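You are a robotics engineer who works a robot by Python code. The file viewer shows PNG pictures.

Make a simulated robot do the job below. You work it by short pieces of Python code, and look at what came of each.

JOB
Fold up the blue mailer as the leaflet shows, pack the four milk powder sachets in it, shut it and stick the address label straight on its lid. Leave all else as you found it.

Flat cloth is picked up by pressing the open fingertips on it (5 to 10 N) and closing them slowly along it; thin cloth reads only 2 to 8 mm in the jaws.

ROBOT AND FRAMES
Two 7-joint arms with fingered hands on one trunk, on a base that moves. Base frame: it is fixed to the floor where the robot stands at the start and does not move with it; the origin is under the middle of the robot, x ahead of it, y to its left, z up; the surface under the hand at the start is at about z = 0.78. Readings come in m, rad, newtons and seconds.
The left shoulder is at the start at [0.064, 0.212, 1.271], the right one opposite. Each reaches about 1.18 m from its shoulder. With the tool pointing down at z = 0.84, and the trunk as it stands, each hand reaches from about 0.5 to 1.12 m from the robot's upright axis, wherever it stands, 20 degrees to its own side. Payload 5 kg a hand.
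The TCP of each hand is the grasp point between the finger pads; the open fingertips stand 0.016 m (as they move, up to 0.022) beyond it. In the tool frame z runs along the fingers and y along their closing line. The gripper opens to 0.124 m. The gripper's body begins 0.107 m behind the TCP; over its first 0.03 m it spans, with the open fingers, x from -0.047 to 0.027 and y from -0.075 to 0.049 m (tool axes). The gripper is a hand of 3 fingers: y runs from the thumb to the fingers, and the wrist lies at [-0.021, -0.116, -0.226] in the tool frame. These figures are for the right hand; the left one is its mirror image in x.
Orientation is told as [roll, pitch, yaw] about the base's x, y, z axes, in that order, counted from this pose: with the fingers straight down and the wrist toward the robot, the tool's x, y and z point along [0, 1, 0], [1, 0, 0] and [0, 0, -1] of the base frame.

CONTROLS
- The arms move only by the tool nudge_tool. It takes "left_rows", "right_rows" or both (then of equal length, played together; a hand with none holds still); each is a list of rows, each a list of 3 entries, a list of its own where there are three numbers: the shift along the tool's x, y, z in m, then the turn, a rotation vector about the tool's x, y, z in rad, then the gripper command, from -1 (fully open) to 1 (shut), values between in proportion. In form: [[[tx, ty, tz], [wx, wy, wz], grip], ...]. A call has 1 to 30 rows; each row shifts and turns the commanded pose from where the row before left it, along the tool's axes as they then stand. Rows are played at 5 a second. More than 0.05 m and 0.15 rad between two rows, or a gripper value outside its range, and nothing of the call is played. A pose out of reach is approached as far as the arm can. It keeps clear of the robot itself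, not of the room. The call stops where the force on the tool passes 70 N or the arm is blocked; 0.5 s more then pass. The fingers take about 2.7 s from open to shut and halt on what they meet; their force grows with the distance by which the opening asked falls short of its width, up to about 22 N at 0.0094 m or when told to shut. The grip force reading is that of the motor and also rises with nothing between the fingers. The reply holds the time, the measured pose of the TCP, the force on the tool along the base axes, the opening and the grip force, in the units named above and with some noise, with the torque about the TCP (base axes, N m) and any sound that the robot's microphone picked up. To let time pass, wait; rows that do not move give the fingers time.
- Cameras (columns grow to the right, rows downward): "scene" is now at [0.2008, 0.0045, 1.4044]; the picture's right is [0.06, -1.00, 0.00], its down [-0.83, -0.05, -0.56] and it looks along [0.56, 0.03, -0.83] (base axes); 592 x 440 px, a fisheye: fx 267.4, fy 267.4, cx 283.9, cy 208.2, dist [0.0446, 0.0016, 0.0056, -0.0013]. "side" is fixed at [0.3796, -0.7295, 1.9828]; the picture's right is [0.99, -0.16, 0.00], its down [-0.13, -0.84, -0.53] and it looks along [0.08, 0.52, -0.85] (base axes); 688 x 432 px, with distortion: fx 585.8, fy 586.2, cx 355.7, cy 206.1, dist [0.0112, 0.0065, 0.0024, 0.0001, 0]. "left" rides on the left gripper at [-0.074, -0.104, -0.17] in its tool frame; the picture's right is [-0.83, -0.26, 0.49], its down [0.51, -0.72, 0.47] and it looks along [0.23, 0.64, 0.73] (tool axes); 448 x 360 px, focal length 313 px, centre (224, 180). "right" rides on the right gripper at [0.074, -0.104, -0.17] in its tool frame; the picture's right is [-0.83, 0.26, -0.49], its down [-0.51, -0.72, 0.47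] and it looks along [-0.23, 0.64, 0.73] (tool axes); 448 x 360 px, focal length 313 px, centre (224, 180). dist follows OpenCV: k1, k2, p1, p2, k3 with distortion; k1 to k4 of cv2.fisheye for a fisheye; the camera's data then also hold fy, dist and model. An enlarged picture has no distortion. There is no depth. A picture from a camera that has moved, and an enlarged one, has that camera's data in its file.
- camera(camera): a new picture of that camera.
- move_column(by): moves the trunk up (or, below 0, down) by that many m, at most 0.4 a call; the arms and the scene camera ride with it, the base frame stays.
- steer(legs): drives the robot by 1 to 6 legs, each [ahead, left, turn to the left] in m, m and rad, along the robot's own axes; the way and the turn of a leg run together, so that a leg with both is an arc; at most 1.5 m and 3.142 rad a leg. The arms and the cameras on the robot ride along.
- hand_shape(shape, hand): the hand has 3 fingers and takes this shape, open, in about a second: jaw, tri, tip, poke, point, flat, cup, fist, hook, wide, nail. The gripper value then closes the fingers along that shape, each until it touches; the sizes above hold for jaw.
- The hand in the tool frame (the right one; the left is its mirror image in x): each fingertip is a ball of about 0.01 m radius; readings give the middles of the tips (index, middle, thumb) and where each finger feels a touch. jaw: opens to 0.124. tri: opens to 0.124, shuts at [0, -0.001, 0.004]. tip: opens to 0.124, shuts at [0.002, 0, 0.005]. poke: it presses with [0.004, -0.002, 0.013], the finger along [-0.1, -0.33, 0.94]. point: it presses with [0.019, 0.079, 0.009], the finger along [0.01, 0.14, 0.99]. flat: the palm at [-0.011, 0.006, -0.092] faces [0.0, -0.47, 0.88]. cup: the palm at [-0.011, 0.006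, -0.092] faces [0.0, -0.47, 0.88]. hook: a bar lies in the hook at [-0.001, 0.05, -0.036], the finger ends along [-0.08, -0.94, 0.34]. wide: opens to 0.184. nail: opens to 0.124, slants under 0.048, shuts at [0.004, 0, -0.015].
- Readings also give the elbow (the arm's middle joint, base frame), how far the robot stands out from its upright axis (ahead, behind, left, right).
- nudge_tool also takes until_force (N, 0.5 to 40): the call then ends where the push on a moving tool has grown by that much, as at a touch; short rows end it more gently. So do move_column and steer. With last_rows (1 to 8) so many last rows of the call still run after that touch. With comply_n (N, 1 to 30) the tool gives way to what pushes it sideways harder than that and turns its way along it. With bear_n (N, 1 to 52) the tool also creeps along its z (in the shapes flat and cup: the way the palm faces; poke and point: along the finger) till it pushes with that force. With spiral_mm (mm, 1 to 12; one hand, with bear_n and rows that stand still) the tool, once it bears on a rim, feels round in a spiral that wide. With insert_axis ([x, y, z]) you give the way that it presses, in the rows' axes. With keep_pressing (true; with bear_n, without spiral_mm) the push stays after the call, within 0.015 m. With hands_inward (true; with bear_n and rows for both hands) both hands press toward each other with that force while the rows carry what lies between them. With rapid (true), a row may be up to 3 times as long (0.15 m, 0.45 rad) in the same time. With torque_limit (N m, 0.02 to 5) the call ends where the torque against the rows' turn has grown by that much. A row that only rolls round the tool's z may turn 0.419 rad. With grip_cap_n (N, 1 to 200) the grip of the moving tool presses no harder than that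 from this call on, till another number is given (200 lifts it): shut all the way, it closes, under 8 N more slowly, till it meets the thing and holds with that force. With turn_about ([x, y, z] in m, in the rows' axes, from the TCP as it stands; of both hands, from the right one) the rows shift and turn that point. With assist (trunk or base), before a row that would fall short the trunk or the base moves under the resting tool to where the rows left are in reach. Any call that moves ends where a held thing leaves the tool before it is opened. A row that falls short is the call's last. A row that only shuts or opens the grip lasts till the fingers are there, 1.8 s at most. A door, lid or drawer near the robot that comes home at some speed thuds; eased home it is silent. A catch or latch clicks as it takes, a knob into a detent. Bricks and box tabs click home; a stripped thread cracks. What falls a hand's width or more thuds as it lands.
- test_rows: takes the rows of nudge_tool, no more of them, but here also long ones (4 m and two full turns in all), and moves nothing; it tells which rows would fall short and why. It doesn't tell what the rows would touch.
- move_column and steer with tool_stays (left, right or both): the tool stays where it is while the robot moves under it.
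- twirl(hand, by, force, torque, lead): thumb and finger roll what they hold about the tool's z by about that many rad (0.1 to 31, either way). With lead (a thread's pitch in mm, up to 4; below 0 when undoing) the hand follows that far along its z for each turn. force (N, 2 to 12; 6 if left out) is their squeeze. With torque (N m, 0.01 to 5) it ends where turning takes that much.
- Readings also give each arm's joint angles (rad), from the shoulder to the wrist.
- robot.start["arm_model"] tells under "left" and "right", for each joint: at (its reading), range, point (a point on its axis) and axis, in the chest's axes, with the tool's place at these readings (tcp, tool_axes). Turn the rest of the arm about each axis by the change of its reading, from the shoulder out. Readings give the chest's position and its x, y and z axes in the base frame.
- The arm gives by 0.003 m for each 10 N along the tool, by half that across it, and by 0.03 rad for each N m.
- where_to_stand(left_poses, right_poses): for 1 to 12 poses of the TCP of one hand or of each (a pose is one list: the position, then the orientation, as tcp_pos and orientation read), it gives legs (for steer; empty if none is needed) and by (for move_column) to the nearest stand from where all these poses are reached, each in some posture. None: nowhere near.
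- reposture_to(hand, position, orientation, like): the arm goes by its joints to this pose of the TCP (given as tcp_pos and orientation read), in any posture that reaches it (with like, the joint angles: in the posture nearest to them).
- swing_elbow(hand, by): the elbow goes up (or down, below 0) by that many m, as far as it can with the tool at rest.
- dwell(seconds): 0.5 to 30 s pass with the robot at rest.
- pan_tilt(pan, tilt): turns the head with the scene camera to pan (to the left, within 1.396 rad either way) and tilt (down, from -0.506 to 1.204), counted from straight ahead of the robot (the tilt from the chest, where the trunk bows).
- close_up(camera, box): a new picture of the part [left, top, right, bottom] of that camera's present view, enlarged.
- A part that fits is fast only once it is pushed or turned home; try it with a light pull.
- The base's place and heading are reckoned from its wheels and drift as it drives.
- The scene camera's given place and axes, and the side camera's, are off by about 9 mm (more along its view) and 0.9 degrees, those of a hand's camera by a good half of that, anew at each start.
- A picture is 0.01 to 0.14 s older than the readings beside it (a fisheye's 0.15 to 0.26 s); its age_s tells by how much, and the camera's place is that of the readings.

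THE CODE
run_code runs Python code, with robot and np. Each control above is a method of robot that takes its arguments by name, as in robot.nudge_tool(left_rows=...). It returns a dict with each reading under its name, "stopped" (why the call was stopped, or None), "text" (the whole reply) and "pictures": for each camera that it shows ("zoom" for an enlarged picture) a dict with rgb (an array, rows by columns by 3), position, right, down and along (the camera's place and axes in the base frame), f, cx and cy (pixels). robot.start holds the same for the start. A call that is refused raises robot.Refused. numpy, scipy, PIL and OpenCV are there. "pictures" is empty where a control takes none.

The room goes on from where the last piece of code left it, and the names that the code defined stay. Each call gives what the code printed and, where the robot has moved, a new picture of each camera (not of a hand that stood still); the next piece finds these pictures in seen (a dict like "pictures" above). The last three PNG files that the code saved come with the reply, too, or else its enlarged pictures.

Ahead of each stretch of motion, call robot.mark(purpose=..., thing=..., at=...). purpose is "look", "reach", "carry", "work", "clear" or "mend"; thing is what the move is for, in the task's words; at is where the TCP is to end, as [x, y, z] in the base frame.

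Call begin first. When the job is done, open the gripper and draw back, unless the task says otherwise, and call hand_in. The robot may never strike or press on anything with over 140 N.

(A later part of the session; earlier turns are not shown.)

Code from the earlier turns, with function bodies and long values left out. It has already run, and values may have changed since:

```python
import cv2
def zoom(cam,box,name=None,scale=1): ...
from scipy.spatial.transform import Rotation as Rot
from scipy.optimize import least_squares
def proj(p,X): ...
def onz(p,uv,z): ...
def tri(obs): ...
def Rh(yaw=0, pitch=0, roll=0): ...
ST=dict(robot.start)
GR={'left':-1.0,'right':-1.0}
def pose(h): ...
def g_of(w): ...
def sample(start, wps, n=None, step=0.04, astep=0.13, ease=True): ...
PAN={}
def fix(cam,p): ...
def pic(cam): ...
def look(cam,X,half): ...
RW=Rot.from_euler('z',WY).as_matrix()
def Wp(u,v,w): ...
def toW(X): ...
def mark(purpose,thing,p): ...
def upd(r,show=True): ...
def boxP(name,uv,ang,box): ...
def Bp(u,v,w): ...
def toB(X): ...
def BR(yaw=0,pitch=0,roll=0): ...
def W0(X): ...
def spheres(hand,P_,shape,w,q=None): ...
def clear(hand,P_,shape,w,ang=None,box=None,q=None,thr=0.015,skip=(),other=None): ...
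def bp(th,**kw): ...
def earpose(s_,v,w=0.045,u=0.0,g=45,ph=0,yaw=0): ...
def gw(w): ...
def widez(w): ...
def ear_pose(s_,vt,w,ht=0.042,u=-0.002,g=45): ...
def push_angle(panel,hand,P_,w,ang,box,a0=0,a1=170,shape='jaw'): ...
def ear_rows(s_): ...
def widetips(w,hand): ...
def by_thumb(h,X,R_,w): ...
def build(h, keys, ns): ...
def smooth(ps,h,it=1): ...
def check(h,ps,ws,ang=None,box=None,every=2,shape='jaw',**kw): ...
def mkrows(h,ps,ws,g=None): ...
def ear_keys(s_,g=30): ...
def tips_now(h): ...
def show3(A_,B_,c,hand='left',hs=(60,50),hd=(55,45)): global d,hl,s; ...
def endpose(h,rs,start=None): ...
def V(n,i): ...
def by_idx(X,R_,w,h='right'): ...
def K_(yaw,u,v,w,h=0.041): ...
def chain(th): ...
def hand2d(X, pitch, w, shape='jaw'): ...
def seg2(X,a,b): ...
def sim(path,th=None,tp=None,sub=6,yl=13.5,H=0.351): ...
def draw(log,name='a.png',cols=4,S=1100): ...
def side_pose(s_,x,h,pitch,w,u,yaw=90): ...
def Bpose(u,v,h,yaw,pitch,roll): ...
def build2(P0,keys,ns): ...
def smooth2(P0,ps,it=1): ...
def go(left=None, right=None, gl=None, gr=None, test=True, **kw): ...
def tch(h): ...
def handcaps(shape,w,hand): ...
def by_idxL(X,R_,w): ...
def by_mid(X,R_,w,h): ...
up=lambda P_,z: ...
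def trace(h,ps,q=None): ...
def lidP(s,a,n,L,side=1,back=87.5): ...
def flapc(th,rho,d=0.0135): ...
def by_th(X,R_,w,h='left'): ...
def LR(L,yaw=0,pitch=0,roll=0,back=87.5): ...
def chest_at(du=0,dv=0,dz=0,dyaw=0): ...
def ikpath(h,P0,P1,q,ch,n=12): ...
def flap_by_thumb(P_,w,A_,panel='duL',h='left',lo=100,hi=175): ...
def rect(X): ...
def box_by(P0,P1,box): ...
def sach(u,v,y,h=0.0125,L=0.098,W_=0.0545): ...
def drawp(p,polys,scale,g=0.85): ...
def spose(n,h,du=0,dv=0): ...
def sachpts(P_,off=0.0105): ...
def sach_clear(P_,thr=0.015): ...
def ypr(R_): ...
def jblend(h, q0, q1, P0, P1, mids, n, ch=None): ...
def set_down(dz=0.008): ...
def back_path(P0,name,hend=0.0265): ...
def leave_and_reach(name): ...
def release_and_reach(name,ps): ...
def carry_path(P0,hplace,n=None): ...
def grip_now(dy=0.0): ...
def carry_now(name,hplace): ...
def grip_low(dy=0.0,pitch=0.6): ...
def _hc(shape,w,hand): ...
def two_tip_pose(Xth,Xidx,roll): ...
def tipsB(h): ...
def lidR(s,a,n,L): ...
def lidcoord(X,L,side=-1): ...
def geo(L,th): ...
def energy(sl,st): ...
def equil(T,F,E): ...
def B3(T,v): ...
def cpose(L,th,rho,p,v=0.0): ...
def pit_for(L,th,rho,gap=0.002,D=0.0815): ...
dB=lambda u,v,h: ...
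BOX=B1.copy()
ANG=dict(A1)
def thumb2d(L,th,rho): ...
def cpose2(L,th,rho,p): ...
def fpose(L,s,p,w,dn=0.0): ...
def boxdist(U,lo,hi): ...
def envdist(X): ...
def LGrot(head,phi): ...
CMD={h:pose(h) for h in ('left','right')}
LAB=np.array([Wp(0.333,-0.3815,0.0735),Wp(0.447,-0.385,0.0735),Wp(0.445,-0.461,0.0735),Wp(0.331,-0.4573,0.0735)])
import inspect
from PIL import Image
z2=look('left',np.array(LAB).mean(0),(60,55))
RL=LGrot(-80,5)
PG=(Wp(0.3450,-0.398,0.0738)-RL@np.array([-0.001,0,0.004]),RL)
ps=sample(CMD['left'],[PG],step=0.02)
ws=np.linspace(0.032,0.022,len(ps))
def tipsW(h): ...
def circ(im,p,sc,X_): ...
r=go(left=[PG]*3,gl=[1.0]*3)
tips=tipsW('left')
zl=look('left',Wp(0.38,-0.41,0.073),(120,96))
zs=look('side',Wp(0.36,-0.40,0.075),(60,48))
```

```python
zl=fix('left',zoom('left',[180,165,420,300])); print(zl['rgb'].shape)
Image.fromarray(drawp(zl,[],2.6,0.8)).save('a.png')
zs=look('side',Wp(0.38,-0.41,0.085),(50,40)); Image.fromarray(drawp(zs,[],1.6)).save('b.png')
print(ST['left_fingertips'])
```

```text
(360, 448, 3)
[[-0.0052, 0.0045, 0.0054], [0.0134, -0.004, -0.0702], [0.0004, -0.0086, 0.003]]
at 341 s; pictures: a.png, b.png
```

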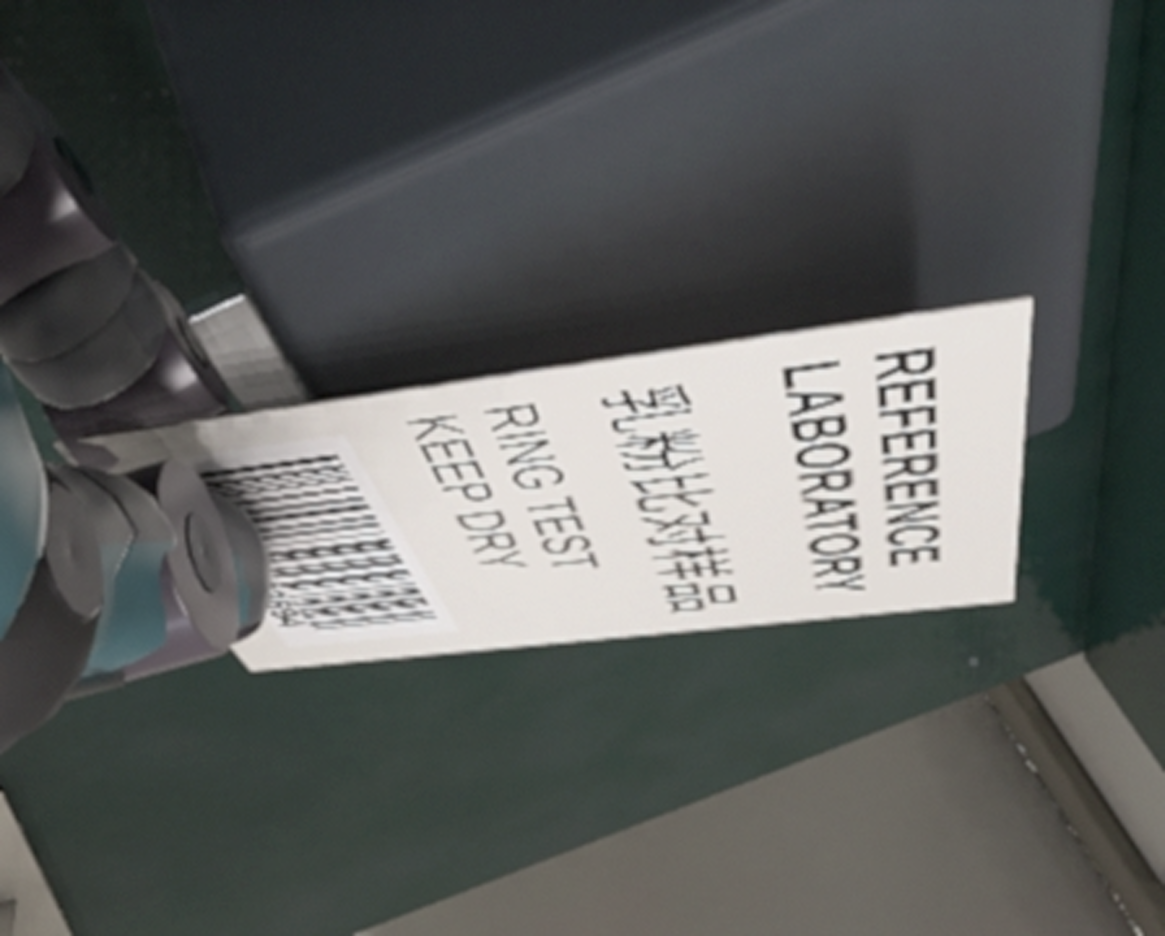

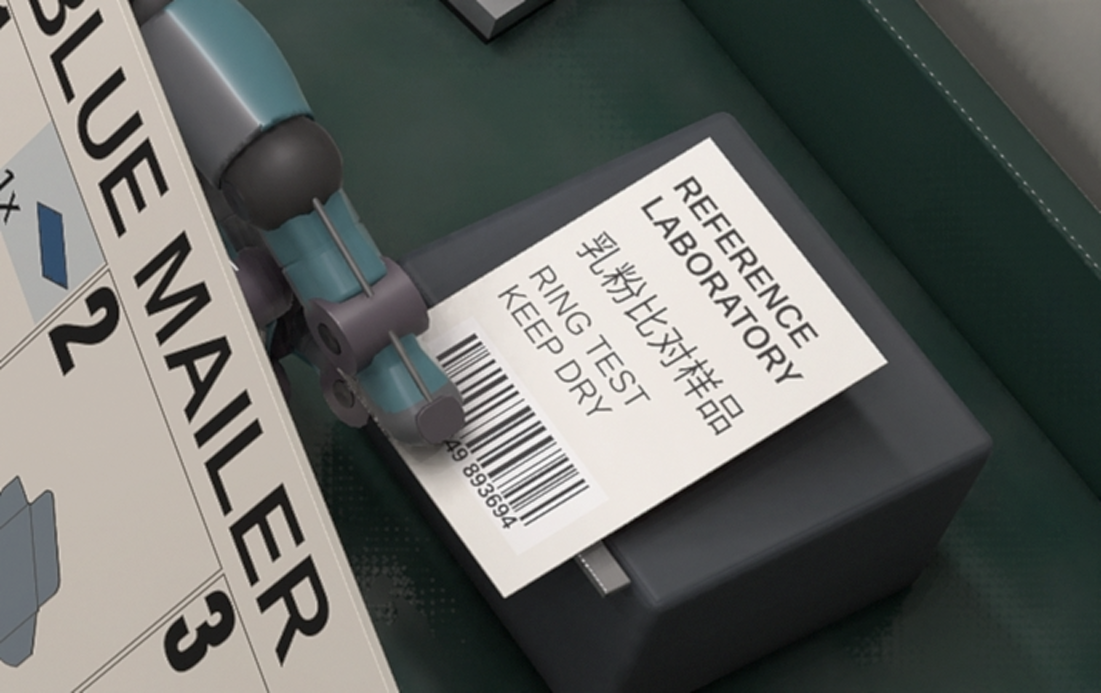

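```python
LL,LW=0.1145,0.0765
LC={'NL':(-LL/2,LW/2,0),'FL':(LL/2,LW/2,0),'FR':(LL/2,-LW/2,0),'NR':(-LL/2,-LW/2,0)}
LC={k:np.array(v) for k,v in LC.items()}; LC4=np.array(list(LC.values()))
def fitlab(obs,T0,free_off=()):
    # obs: (pic,scale,corner,(px,py)); pictures in free_off get a 2-D pixel offset
    def un(x): return T0[0]+x[:3], Rot.from_rotvec(x[3:6]).as_matrix()@T0[1]
    def f(x):
        c,R_=un(x); out=[]
        for p,sc,k,px in obs:
            d=proj(p,c+R_@(LC[k] if isinstance(k,str) else np.array(k)))*sc-np.array(px)
            for j,p2 in enumerate(free_off):
                if p2 is p: d=d+x[6+2*j:8+2*j]*100
            out.append(d)
        return np.r_[np.concatenate(out),x[6:]*10]
    s=least_squares(f,np.zeros(6+2*len(free_off))); c,R_=un(s.x)
    print('res',np.round(s.fun[:2*len(obs)],1).reshape(-1,2).tolist(),'off',np.round(s.x[6:]*100,1))
    print('centre W',np.round(toW(c),4),'ypr W',np.round(Rot.from_matrix(RW.T@R_).as_euler('ZYX',degrees=True),1))
    return c,R_
T0=(np.array(LAB).mean(0),RW)
oL=[(zl,2.6,'NL',(72,439)),(zl,2.6,'FL',(1032,296)),(zl,2.6,'FR',(1014,601)),(zl,2.6,'NR',(253,672))]
oS=[(zs,1.6,'FL',(710,138)),(zs,1.6,'FR',(887,362)),(zs,1.6,'NR',(504,597))]
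Ta=fitlab(oL,T0); Tb=fitlab(oL+oS,Ta,[zs])
p_,R_=pose('left'); LH=(R_.T@(Tb[0]-p_),R_.T@Tb[1]); print(np.round(LH[0],4),np.round(LH[1],3))
print('pinch in label frame',np.round(Tb[1].T@(p_+R_@np.array([-0.0022,-0.0018,0.0037])-Tb[0]),4))
print(np.round(toW(Tb[0]+LC4@Tb[1].T),4))
```

```text
res [[-2.5, -0.6], [1.6, -0.3], [-3.2, 0.7], [4.5, 0.5]] off []
centre W [ 0.3897 -0.4209  0.0852] ypr W [ -1.4 -17.2   0.6]
res [[-2.4, -0.7], [1.9, -0.3], [-3.6, 0.6], [4.2, 0.6], [-1.1, 0.3], [0.7, -0.2], [0.4, -0.1]] off [-4.1 -1.2]
centre W [ 0.3897 -0.4209  0.0852] ypr W [ -1.5 -17.1   0.6]
[-0.0427 -0.0149  0.0321] [[-0.936 -0.196  0.292]
 [-0.312  0.075 -0.947]
 [ 0.164 -0.978 -0.131]]
pinch in label frame [-0.0467  0.0208  0.0031]
[[ 0.3358 -0.3813  0.0687]
 [ 0.4452 -0.3841  0.1025]
 [ 0.4435 -0.4606  0.1017]
 [ 0.3341 -0.4577  0.0679]]
at 341 s; pictures: none, as the robot has not moved
```

```python
def RB(): return Rot.from_euler('z',BOX[3]).as_matrix()
HL=0.0835
def labpose(tilt,dh=0.0,u0=0.0,v0=-0.020,dyaw=0.0,dpitch=0.0):
    R_=RB()@Rot.from_euler('ZYX',[dyaw,dpitch,tilt],degrees=True).as_matrix()
    e=Bp(u0,v0-LW/2,HL+dh)
    return e-R_@np.array([0,-LW/2,0]),R_
def hand_for(T,LH): R_=T[1]@LH[1].T; return T[0]-R_@LH[0],R_
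def lab_at(P_,LH): return P_[0]+P_[1]@LH[0],P_[1]@LH[1]
PH=hand_for(labpose(28,0.02),LH); PD=hand_for(labpose(28,0),LH)
print(np.round(toB(PH[0]),4),np.round(RW.T@PH[1],2))
P0=CMD['left']
Pa=(P0[0]+dB(-0.004,0.012,0.02),P0[1]); Pb=(Wp(0.325,-0.29,0.125),P0[1]); 
Rm=P0[1]@Rot.from_rotvec(0.35*Rot.from_matrix(P0[1].T@PH[1]).as_rotvec()).as_matrix()
Pc=(Wp(0.27,-0.19,0.16),Rm); Pd=(PH[0]+dB(0.05,-0.02,0.04),PH[1])
psL=smooth2(P0,sample(P0,[Pa,Pb,Pc,Pd,PH],step=0.032,astep=0.1))
em,dq,Q=trace('left',psL); print(len(psL),em,dq)
for P_,q_ in zip(psL,Q):
    c,R_=lab_at(P_,LH); X=c+LC4@R_.T; X=np.concatenate([np.linspace(a,b,8) for a,b in zip(X,np.roll(X,1,0))]); D_=envdist(X); k=min(D_,key=lambda k:D_[k].min())
    print(np.round(toW(P_[0]),3),k,round(D_[k].min(),3),clear('left',P_,'jaw',0.0,ANG,BOX,q_,thr=0.02),np.round(q_,2))
print(clear('left',PD,'jaw',0.0,ANG,BOX,Q[-1],thr=0.02))
print(robot.start['arm_model']['left'].keys() if isinstance(robot.start['arm_model']['left'],dict) else '')
```

```text
[-0.0499 -0.0044  0.135 ] [[-0.92 -0.34  0.2 ]
 [-0.35  0.5  -0.79]
 [ 0.17 -0.8  -0.57]]
21 5.920396092111028e-06 0.07375817218653791
[ 0.34  -0.382  0.087] disp 0.019 ['disp/idx0 5', 'wedge/mid2 15'] [ 0.93  0.18 -0.84  1.14  1.29 -1.01  2.18]
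[ 0.336 -0.36   0.1  ] disp 0.032 ['disp/idx0 15', 'wedge/mid1 21'] [ 0.92  0.23 -0.83  1.2   1.29 -1.04  2.2 ]
[ 0.331 -0.332  0.111] disp 0.044 ['wedge/mid0 29'] [ 0.91  0.28 -0.82  1.26  1.31 -1.06  2.21]
[ 0.326 -0.303  0.121] wedge 0.041 [] [ 0.9   0.33 -0.8   1.31  1.33 -1.09  2.22]
[ 0.316 -0.276  0.13 ] wedge 0.035 [] [ 0.89  0.38 -0.8   1.38  1.33 -1.12  2.27]
[ 0.303 -0.25   0.139] wedge 0.044 [] [ 0.88  0.44 -0.8   1.45  1.32 -1.16  2.33]
[ 0.289 -0.224  0.148] wedge 0.064 [] [ 0.88  0.5  -0.8   1.52  1.31 -1.21  2.4 ]
[ 0.273 -0.199  0.156] leaf 0.079 [] [ 0.88  0.55 -0.79  1.59  1.31 -1.25  2.45]
[ 0.254 -0.176  0.16 ] leaf 0.082 [] [ 0.86  0.6  -0.79  1.66  1.31 -1.28  2.5 ]
[ 0.232 -0.155  0.163] leaf 0.092 [] [ 0.84  0.66 -0.78  1.73  1.31 -1.31  2.55]
[ 0.209 -0.134  0.164] leaf 0.108 [] [ 0.82  0.71 -0.78  1.79  1.31 -1.33  2.59]
[ 0.186 -0.113  0.166] leaf 0.128 [] [ 0.8   0.77 -0.77  1.85  1.32 -1.35  2.62]
[ 0.163 -0.092  0.167] table 0.145 [] [ 0.78  0.82 -0.76  1.91  1.33 -1.37  2.65]
[ 0.14  -0.071  0.169] table 0.145 [] [ 0.75  0.88 -0.75  1.97  1.34 -1.38  2.68]
[ 0.118 -0.051  0.17 ] table 0.145 [] [ 0.73  0.94 -0.74  2.02  1.35 -1.39  2.71]
[ 0.095 -0.03   0.172] table 0.145 [] [ 0.7   1.   -0.73  2.07  1.36 -1.4   2.73]
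[ 0.072 -0.009  0.173] table 0.145 [] [ 0.67  1.06 -0.71  2.11  1.38 -1.4   2.74]
[0.049 0.01  0.171] table 0.141 [] [ 0.64  1.12 -0.7   2.16  1.39 -1.39  2.76]
[0.026 0.023 0.161] table 0.131 [] [ 0.58  1.18 -0.7   2.19  1.39 -1.35  2.75]
[0.006 0.031 0.147] table 0.116 [] [ 0.53  1.22 -0.7   2.21  1.37 -1.29  2.75]
[-0.009  0.037  0.135] table 0.105 [] [ 0.49  1.25 -0.71  2.23  1.36 -1.24  2.74]
['front/mid2 4', 'lid/mid1 5', 'tuck/mid1 6']
dict_keys(['at', 'range', 'point', 'axis', 'slides', 'tcp', 'tool_axes'])
at 341 s; pictures: none, as the robot has not moved
```

```python
print(robot.start['arm_model']['left']['range'], robot.start['arm_model']['right']['range'])
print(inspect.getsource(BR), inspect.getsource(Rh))
qL=Q[-1]; oth=spheres('left',PD,'jaw',0.0,qL)
for roll in (0,-10,10,20,-20):
    R_=BR(0,0,roll); PR=(Bp(0,-0.053,HL+0.015)-R_@np.array([0,0,0.004]),R_)
    pw=(PR[0]+dB(0,-0.05,0.06),R_)
    ps=sample(CMD['right'],[(Wp(-0.03,-0.2,0.16),BR(3,15,roll/2)),pw,PR]); em,dq,Qr=trace('right',ps)
    print(roll,np.round(RB().T@R_[:,2],2),round(em,4),round(dq,2),np.round(Qr[-1],2),clear('right',PR,'jaw',0.065,ANG,BOX,Qr[-1],thr=0.012,other=oth))
```

```text
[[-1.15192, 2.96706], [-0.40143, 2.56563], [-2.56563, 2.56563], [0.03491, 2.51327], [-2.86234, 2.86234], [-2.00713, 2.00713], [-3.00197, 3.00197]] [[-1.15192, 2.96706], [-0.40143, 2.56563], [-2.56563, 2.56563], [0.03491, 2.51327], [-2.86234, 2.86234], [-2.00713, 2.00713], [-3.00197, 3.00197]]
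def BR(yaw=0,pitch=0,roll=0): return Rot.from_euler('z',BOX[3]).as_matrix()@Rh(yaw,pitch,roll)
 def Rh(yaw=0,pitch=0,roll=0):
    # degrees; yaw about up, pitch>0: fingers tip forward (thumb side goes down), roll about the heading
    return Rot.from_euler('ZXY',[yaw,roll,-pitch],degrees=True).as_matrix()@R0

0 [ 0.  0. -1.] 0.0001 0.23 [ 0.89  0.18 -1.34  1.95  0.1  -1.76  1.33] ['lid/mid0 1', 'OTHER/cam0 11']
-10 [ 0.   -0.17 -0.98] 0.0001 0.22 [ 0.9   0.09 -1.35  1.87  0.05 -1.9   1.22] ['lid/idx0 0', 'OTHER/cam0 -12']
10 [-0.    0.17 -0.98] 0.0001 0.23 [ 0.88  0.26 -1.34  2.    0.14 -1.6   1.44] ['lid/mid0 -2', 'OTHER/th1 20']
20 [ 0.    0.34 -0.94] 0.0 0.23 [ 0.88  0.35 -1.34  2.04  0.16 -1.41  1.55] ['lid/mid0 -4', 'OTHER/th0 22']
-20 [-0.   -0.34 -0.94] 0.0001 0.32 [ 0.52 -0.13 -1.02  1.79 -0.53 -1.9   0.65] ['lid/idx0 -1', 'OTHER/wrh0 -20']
at 341 s; pictures: none, as the robot has not moved
```

```python
RC=BR(0,0,10); PWr=(Bp(-0.005,-0.155,0.135),RC)
psR=smooth2(CMD['right'],sample(CMD['right'],[(Wp(-0.03,-0.24,0.15),BR(3,15,5)),PWr],n=len(psL)))
em,dq,Qr=trace('right',psR); print(em,dq,len(psR))
dm=[]
for Pl,Pr,ql,qr in zip(psL,psR,Q,Qr):
    c,R_=lab_at(Pl,LH); X=c+LC4@R_.T; X=np.concatenate([np.linspace(a,b,8) for a,b in zip(X,np.roll(X,1,0))])
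    Xr,rr,nr=spheres('right',Pr,'jaw',0.11,qr)
    dm.append((round((np.linalg.norm(X[:,None]-Xr[None],axis=2)-rr).min(),3),clear('right',Pr,'jaw',0.11,ANG,BOX,qr,thr=0.02,other=spheres('left',Pl,'jaw',0,ql))))
print(dm)
ok=min(d[0] for d in dm)>0.03 and not any(d[1] for d in dm[1:])
if ok:
    mark('carry','address label',PH[0])
    upd(robot.hand_shape(shape='tip',hand='right')); GR['right']=-1.0
    gr=[g_of(w_) for w_ in np.interp(np.arange(len(psR)),[0,12],[0.115,0.066])]
    r=go(left=psL,right=psR,gl=1.0,gr=gr); print(r['stopped'],ST['left_fingertips'],ST['right_fingertips'])
```

```text
0.004054736325304372 0.080060873787547 21
[(np.float64(0.328), []), (np.float64(0.315), []), (np.float64(0.301), []), (np.float64(0.288), []), (np.float64(0.273), []), (np.float64(0.254), []), (np.float64(0.235), []), (np.float64(0.216), []), (np.float64(0.192), []), (np.float64(0.165), []), (np.float64(0.138), []), (np.float64(0.113), []), (np.float64(0.092), []), (np.float64(0.07), []), (np.float64(0.055), []), (np.float64(0.053), []), (np.float64(0.064), []), (np.float64(0.074), []), (np.float64(0.079), []), (np.float64(0.08), []), (np.float64(0.082), [])]
t=342.3 stopped: None []
t=347.7 stopped: None []
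  left p [0.3181 0.1815 0.916 ] o [ 15.9  53.2 144.2] F [0.5, 0.1, -0.4] T [0.0, -0.03, -0.02] w 0.0002 gf 21.9 elb [-0.1467, 0.4565, 1.207] q [0.485, 1.248, -0.716, 2.229, 1.353, -1.243, 2.744]
  right p [0.4151 0.0604 0.9169] o [ 9.9  0.2 22.9] F [0.8, -0.2, 0.0] T [0.03, 0.01, -0.03] w 0.0653 gf 0.1 elb [0.435, -0.4615, 1.0484] q [0.927, 0.485, -1.311, 2.196, 0.248, -1.581, 1.449]
None [[-0.004, 0.0031, 0.005], [0.013, -0.0035, -0.0709], [0.0003, -0.0099, 0.003]] [[0.0002, 0.042, 0.005], [-0.0134, -0.004, -0.0566], [-0.0001, -0.0444, 0.0046]]
at 348 s; pictures: scene, right, left, side
```

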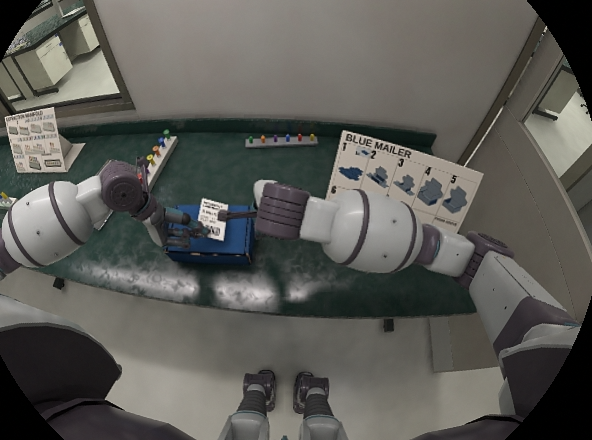

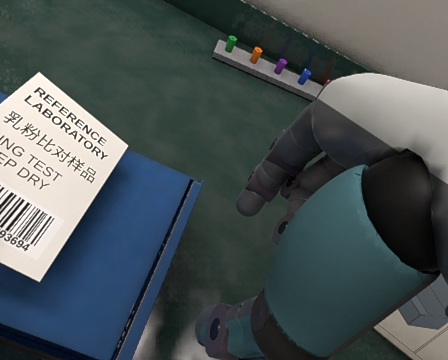

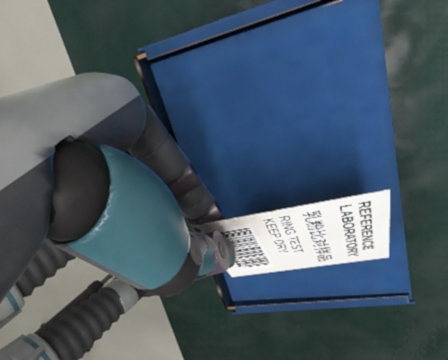

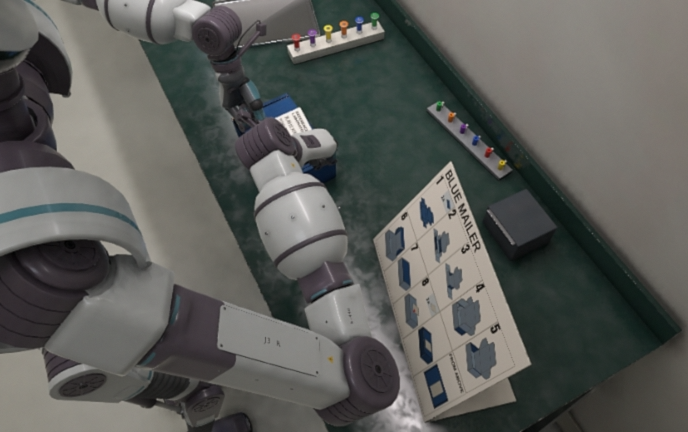

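```python
pL=pic('left'); pR=pic('right'); zc=look('scene',Bp(0,-0.005,0.09),(52,39))
c,R_=lab_at(pose('left'),LH); Xl=c+LC4@R_.T; lid=boxP('lid',PAN['lid'][3],ANG,BOX)
Image.fromarray(drawp(pL,[],2.8,0.75)).save('a.png'); Image.fromarray(drawp(pR,[],2.8,0.75)).save('b.png'); Image.fromarray(drawp(zc,[],2.0,0.7)).save('c.png')
for p,sc in ((pL,2.8),(pR,2.8),(zc,2.0)): print(np.round(proj(p,Xl)*sc).astype(int).tolist(),np.round(proj(p,lid)*sc).astype(int).tolist())
```

```text
[[554, 635], [1115, 551], [1100, 728], [662, 770]] [[1078, -42], [433, 173], [664, 853], [1162, 824]]
[[-270, 583], [146, 225], [380, 427], [139, 799]] [[-135, 193], [-763, 581], [320, 990], [540, 498]]
[[495, 687], [582, 299], [862, 379], [804, 758]] [[282, 363], [139, 846], [1008, 861], [1060, 375]]
at 348 s; pictures: a.png, b.png, c.png
```

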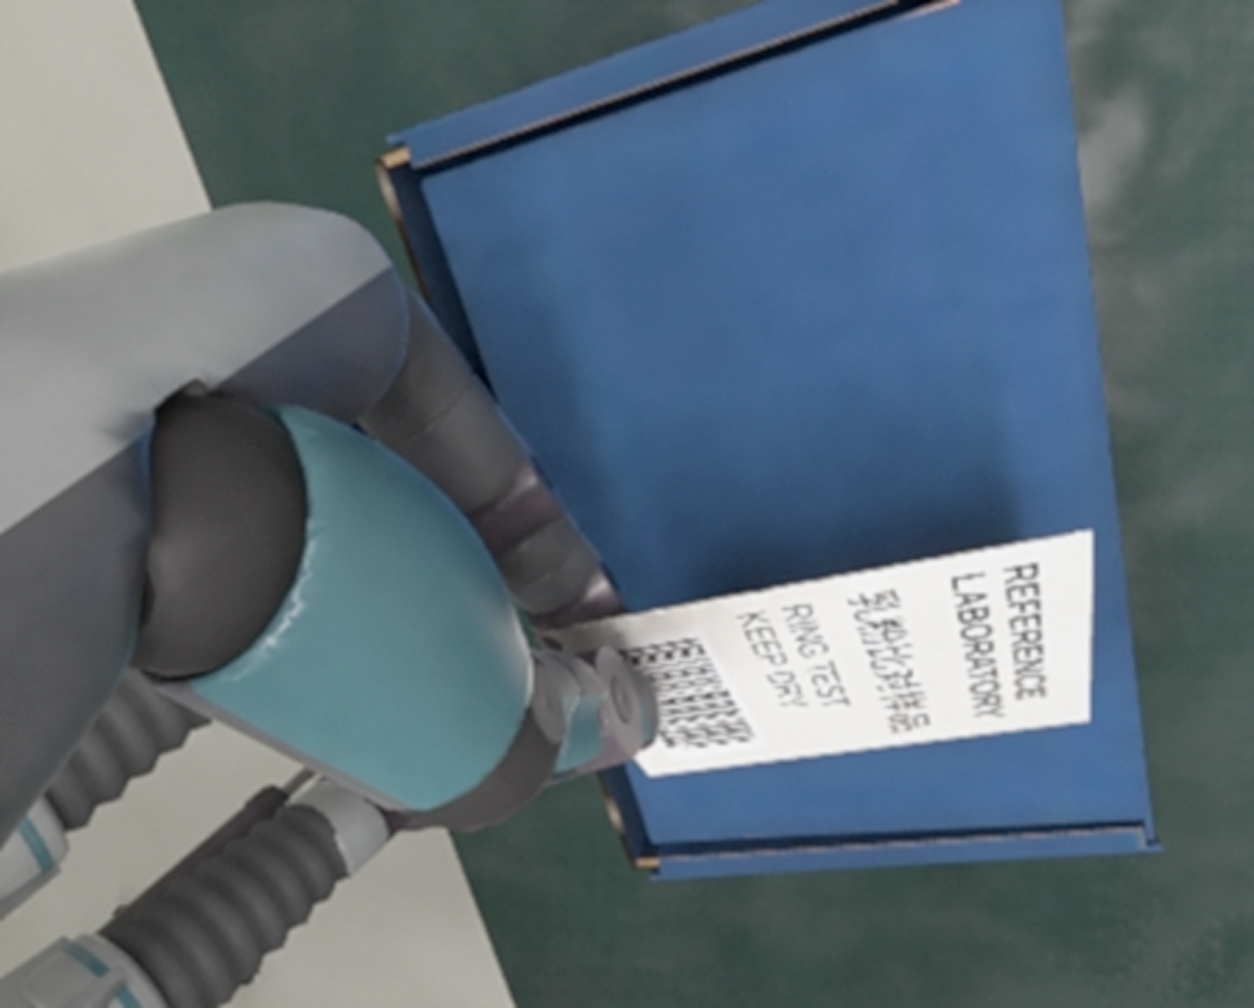

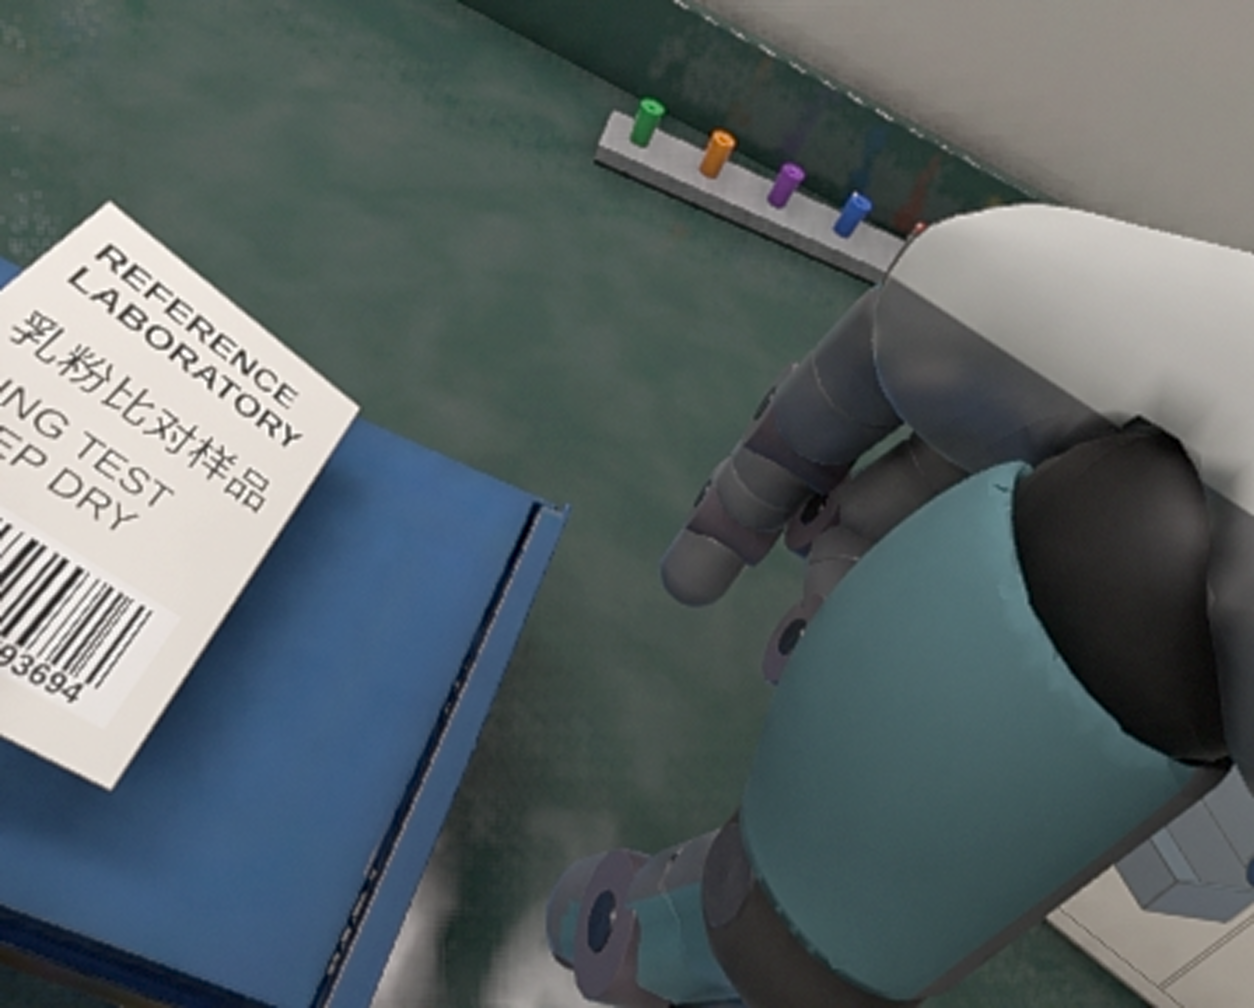

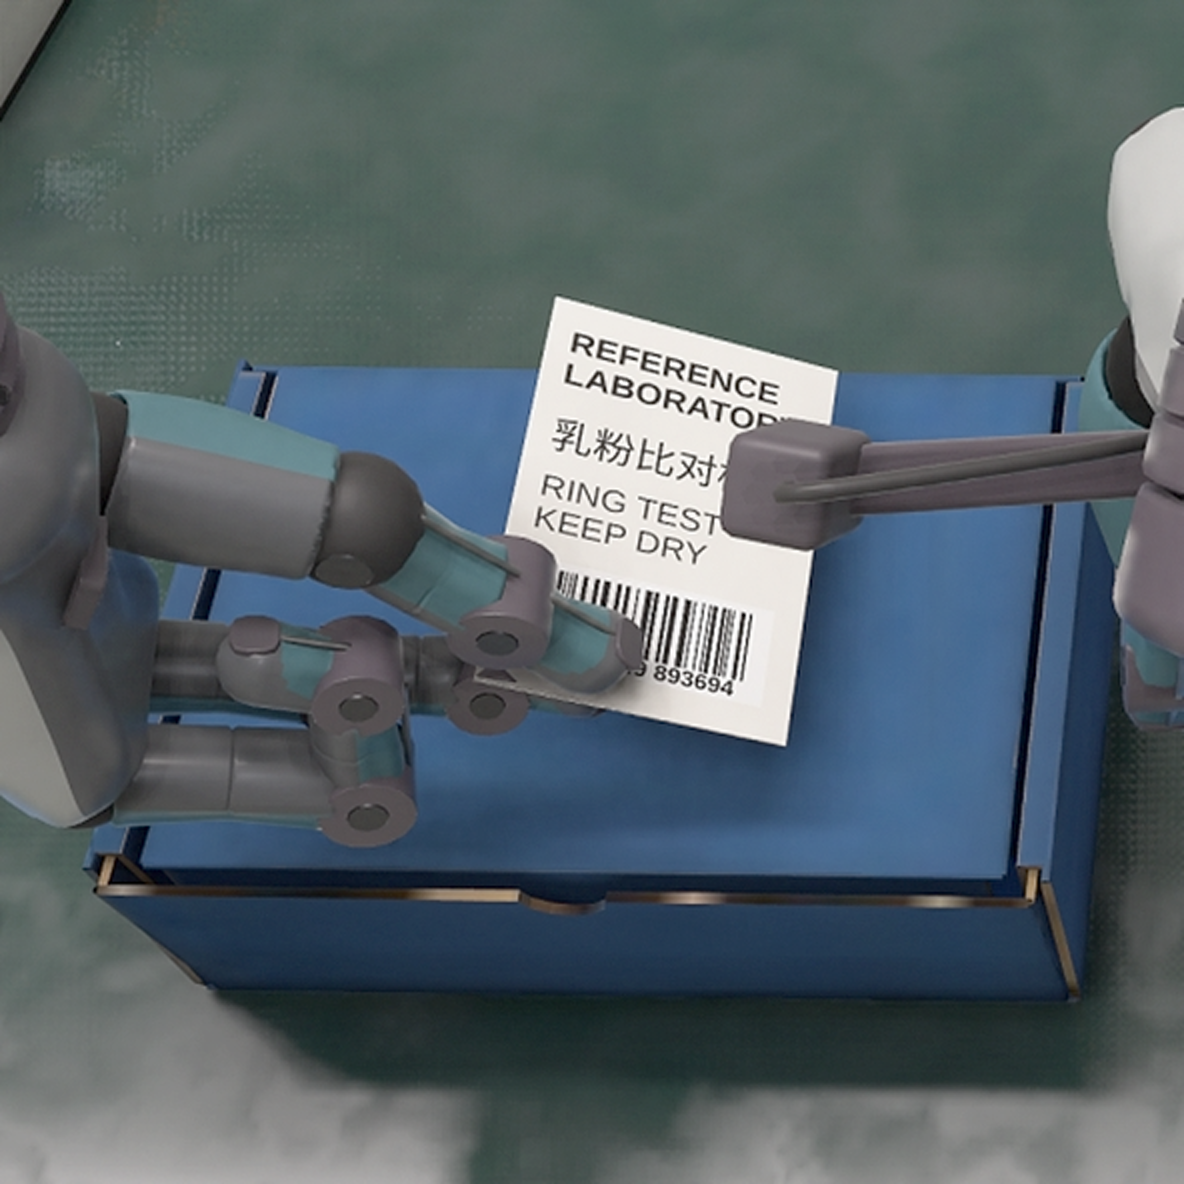

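```python
def joint(obsL,obsD,edges,cams,T0,prior=30):
    # lid frame: centre, yaw, pitch, roll, half sizes
    D0=Bp(0,0,HL)
    def un(x):
        c=T0[0]+x[:3]; R_=Rot.from_rotvec(x[3:6]).as_matrix()@T0[1]
        d=D0+RB()@x[6:9]; Rd=RB()@Rot.from_euler('ZYX',x[9:12]).as_matrix(); a=0.0755+x[12]; b=0.1105+x[13]
        return c,R_,d,Rd,{'BL':np.array([a,b,0]),'BR':np.array([a,-b,0]),'FL':np.array([-a,b,0]),'FR':np.array([-a,-b,0])}
    def cam(p,x):
        j=[i for i,q in enumerate(cams) if q is p][0]; w=x[14+6*j:20+6*j]; Rr=Rot.from_rotvec(w[:3]).as_matrix()
        q=dict(p); q['position']=p['position']+w[3:]
        for k in ('right','down','along'): q[k]=Rr@p[k]
        return q
    def f(x):
        c,R_,d,Rd,C=un(x); out=[]
        for p,sc,k,px in obsL: out.append(proj(cam(p,x),c+R_@LC[k])*sc-np.array(px))
        for p,sc,k,px in obsD: out.append(proj(cam(p,x),d+Rd@C[k])*sc-np.array(px))
        for p,sc,(k1,k2),px in edges:
            a,b=proj(cam(p,x),np.array([d+Rd@C[k1],d+Rd@C[k2]]))*sc; t=(b-a)/np.linalg.norm(b-a); e=np.array(px)-a; out.append([t[0]*e[1]-t[1]*e[0]])
        pr=[x[8]/0.002,x[10]/0.015,x[11]/0.008,x[12]/0.003,x[13]/0.001]
        for j in range(len(cams)): pr+=list(x[14+6*j:17+6*j]/0.006)+list(x[17+6*j:20+6*j]/0.002)
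        return np.r_[np.concatenate(out)/2.0,pr]
    s=least_squares(f,np.zeros(14+6*len(cams))); c,R_,d,Rd,C=un(s.x); n=2*len(obsL)+2*len(obsD)+len(edges)
    print('res',np.round(s.fun[:n]*2).astype(int).tolist())
    print('lid B',np.round(toB(d),4),'ypr',np.round(np.degrees(s.x[9:12]),2),'half',np.round(C['BL'],4))
    print('label in lid',np.round(Rd.T@(c-d),4),'ypr',np.round(Rot.from_matrix(Rd.T@R_).as_euler('ZYX',degrees=True),2)); print(np.round((c+LC4@R_.T-d)@Rd,4))
    print('cams',np.round(s.x[14:].reshape(-1,6)*1000,1))
    return (c,R_),(d,Rd)
oL=[(pL,2.8,'NL',(541,632)),(pL,2.8,'FL',(1093,529)),(pL,2.8,'FR',(1089,720)),(pL,2.8,'NR',(650,777)),(pR,2.8,'FL',(110,201)),(pR,2.8,'FR',(361,409)),(pR,2.8,'NR',(111,790)),
    (zc,2.0,'FL',(557,295)),(zc,2.0,'FR',(838,371)),(zc,2.0,'NR',(786,745)),(zc,2.0,'NL',(473,678))]
oD=[(pL,2.8,'FL',(421,178)),(pL,2.8,'BR',(1146,820)),(pL,2.8,'FR',(650,843)),(pR,2.8,'BR',(531,501)),(zc,2.0,'BL',(277,367)),(zc,2.0,'BR',(1054,377)),(zc,2.0,'FR',(1008,876)),(zc,2.0,'FL',(139,868))]
eD=[(pL,2.8,('BL','BR'),(1061,0)),(pL,2.8,('BL','FL'),(925,8)),(pR,2.8,('FL','FR'),(0,903)),(pR,2.8,('FL','FR'),(285,1005)),(pR,2.8,('BL','BR'),(0,259)),(pR,2.8,('BR','FR'),(309,1005))]
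TL,TD=joint(oL,oD,eD,[pL,pR,zc],(c,R_))
p_,Rp=pose('left'); LH2=(Rp.T@(TL[0]-p_),Rp.T@TL[1]); print(np.round(LH2[0],4),np.round(np.degrees(Rot.from_matrix(LH[1].T@LH2[1]).as_rotvec()),1))
print('pinch',np.round(TL[1].T@(p_+Rp@np.array([-0.002,-0.003,0.004])-TL[0]),4), ST['left_touch'])
```

```text
res [-5, 0, 3, 0, 0, 0, 0, -1, 0, 2, -1, 0, 1, -1, -1, 1, 2, 0, 1, 0, 0, 1, 1, 1, 0, -2, 1, 0, 2, -2, -1, 2, 2, -1, -1, 0, -2, -2, -1, 1, 0, -2, 0, -1]
lid B [-0.0044  0.0004  0.0809] ypr [ 0.23 -1.39  0.04] half [0.0754 0.1107 0.    ]
label in lid [ 0.0033 -0.0227  0.0452] ypr [ 1.12  2.77 26.54]
[[-0.0538  0.0104  0.065 ]
 [ 0.0606  0.0127  0.0595]
 [ 0.0603 -0.0558  0.0254]
 [-0.0541 -0.058   0.0309]]
cams [[-0.3  0.5  3.2  0.1  0.8  2.6]
 [-5.2 -0.8 -2.5  0.5  0.3 -1.6]
 [ 0.1  2.7 -1.7 -0.6 -1.1  1.6]]
[-0.0415 -0.016   0.0258] [-1.5  1.8  0.4]
pinch [-0.0445  0.0148  0.001 ] [[-0.0022, -0.0022, 0.0039], None, [-0.0026, -0.0024, 0.0042]]
at 348 s; pictures: none, as the robot has not moved
```

```python
def labpose2(TD,tilt,dh,u0=0.0,v0=-0.020,dyaw=0.0,dpitch=0.0):
    d,Rd=TD; R_=Rd@Rot.from_euler('ZYX',[dyaw,dpitch,tilt],degrees=True).as_matrix()
    e=d+Rd@np.array([u0,v0-LW/2,dh]); return e-R_@np.array([0,-LW/2,0]),R_
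def cmd_for(h,Pm):
    # commanded pose that should give the measured pose Pm, with the present offset
    p_,R_=pose(h); pc,Rc=CMD[h]; return Pm[0]+(pc-p_), Pm[1]@(R_.T@Rc)
Pm=hand_for(labpose2(TD,30,0.004),LH2); Pc=cmd_for('left',Pm)
print(np.round(toB(Pm[0]),4),np.round(toB(Pc[0]),4),np.round(RB().T@Pm[1],2),clear('left',hand_for(labpose2(TD,30,0.002),LH2),'jaw',0.0,ANG,BOX,None,thr=0.02))
mark('carry','address label',Pc[0])
ps=sample(CMD['left'],[Pc],n=5); r=go(left=ps,gl=1.0); print(r['stopped'],ST['left_fingertips'])
pL=pic('left'); pR=pic('right'); zc=look('scene',Bp(0,-0.005,0.09),(52,39))
c,R_=lab_at(pose('left'),LH2); Xl=c+LC4@R_.T
Image.fromarray(drawp(pL,[],2.8,0.75)).save('a.png'); Image.fromarray(drawp(pR,[],2.8,0.75)).save('b.png'); Image.fromarray(drawp(zc,[],2.0,0.7)).save('c.png')
for p,sc in ((pL,2.8),(pR,2.8),(zc,2.0)): print(np.round(proj(p,Xl)*sc).astype(int).tolist())
```

```text
[-0.053  -0.0084  0.1116] [-0.0527 -0.0064  0.1116] [[-0.95 -0.26  0.18]
 [-0.3   0.57 -0.77]
 [ 0.1  -0.78 -0.62]] ['front/mid2 1', 'lid/mid1 1', 'tuck/mid1 2']
t=349.0 stopped: None []
  left p [0.3163 0.1798 0.8913] o [  9.6  51.6 138.1] F [-0.4, 0.2, 0.1] T [-0.01, 0.01, 0.01] w 0.0002 gf 21.8 elb [-0.144, 0.4546, 1.1968] q [0.485, 1.227, -0.763, 2.238, 1.227, -1.236, 2.772]
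None [[-0.004, 0.0031, 0.005], [0.013, -0.0035, -0.0709], [0.0003, -0.0099, 0.003]]
[[525, 632], [1085, 531], [1080, 722], [640, 777]]
[[-259, 649], [132, 280], [357, 468], [123, 837]]
[[503, 740], [586, 350], [859, 428], [804, 808]]
at 349 s; pictures: scene, left, side, a.png, b.png, c.png
```

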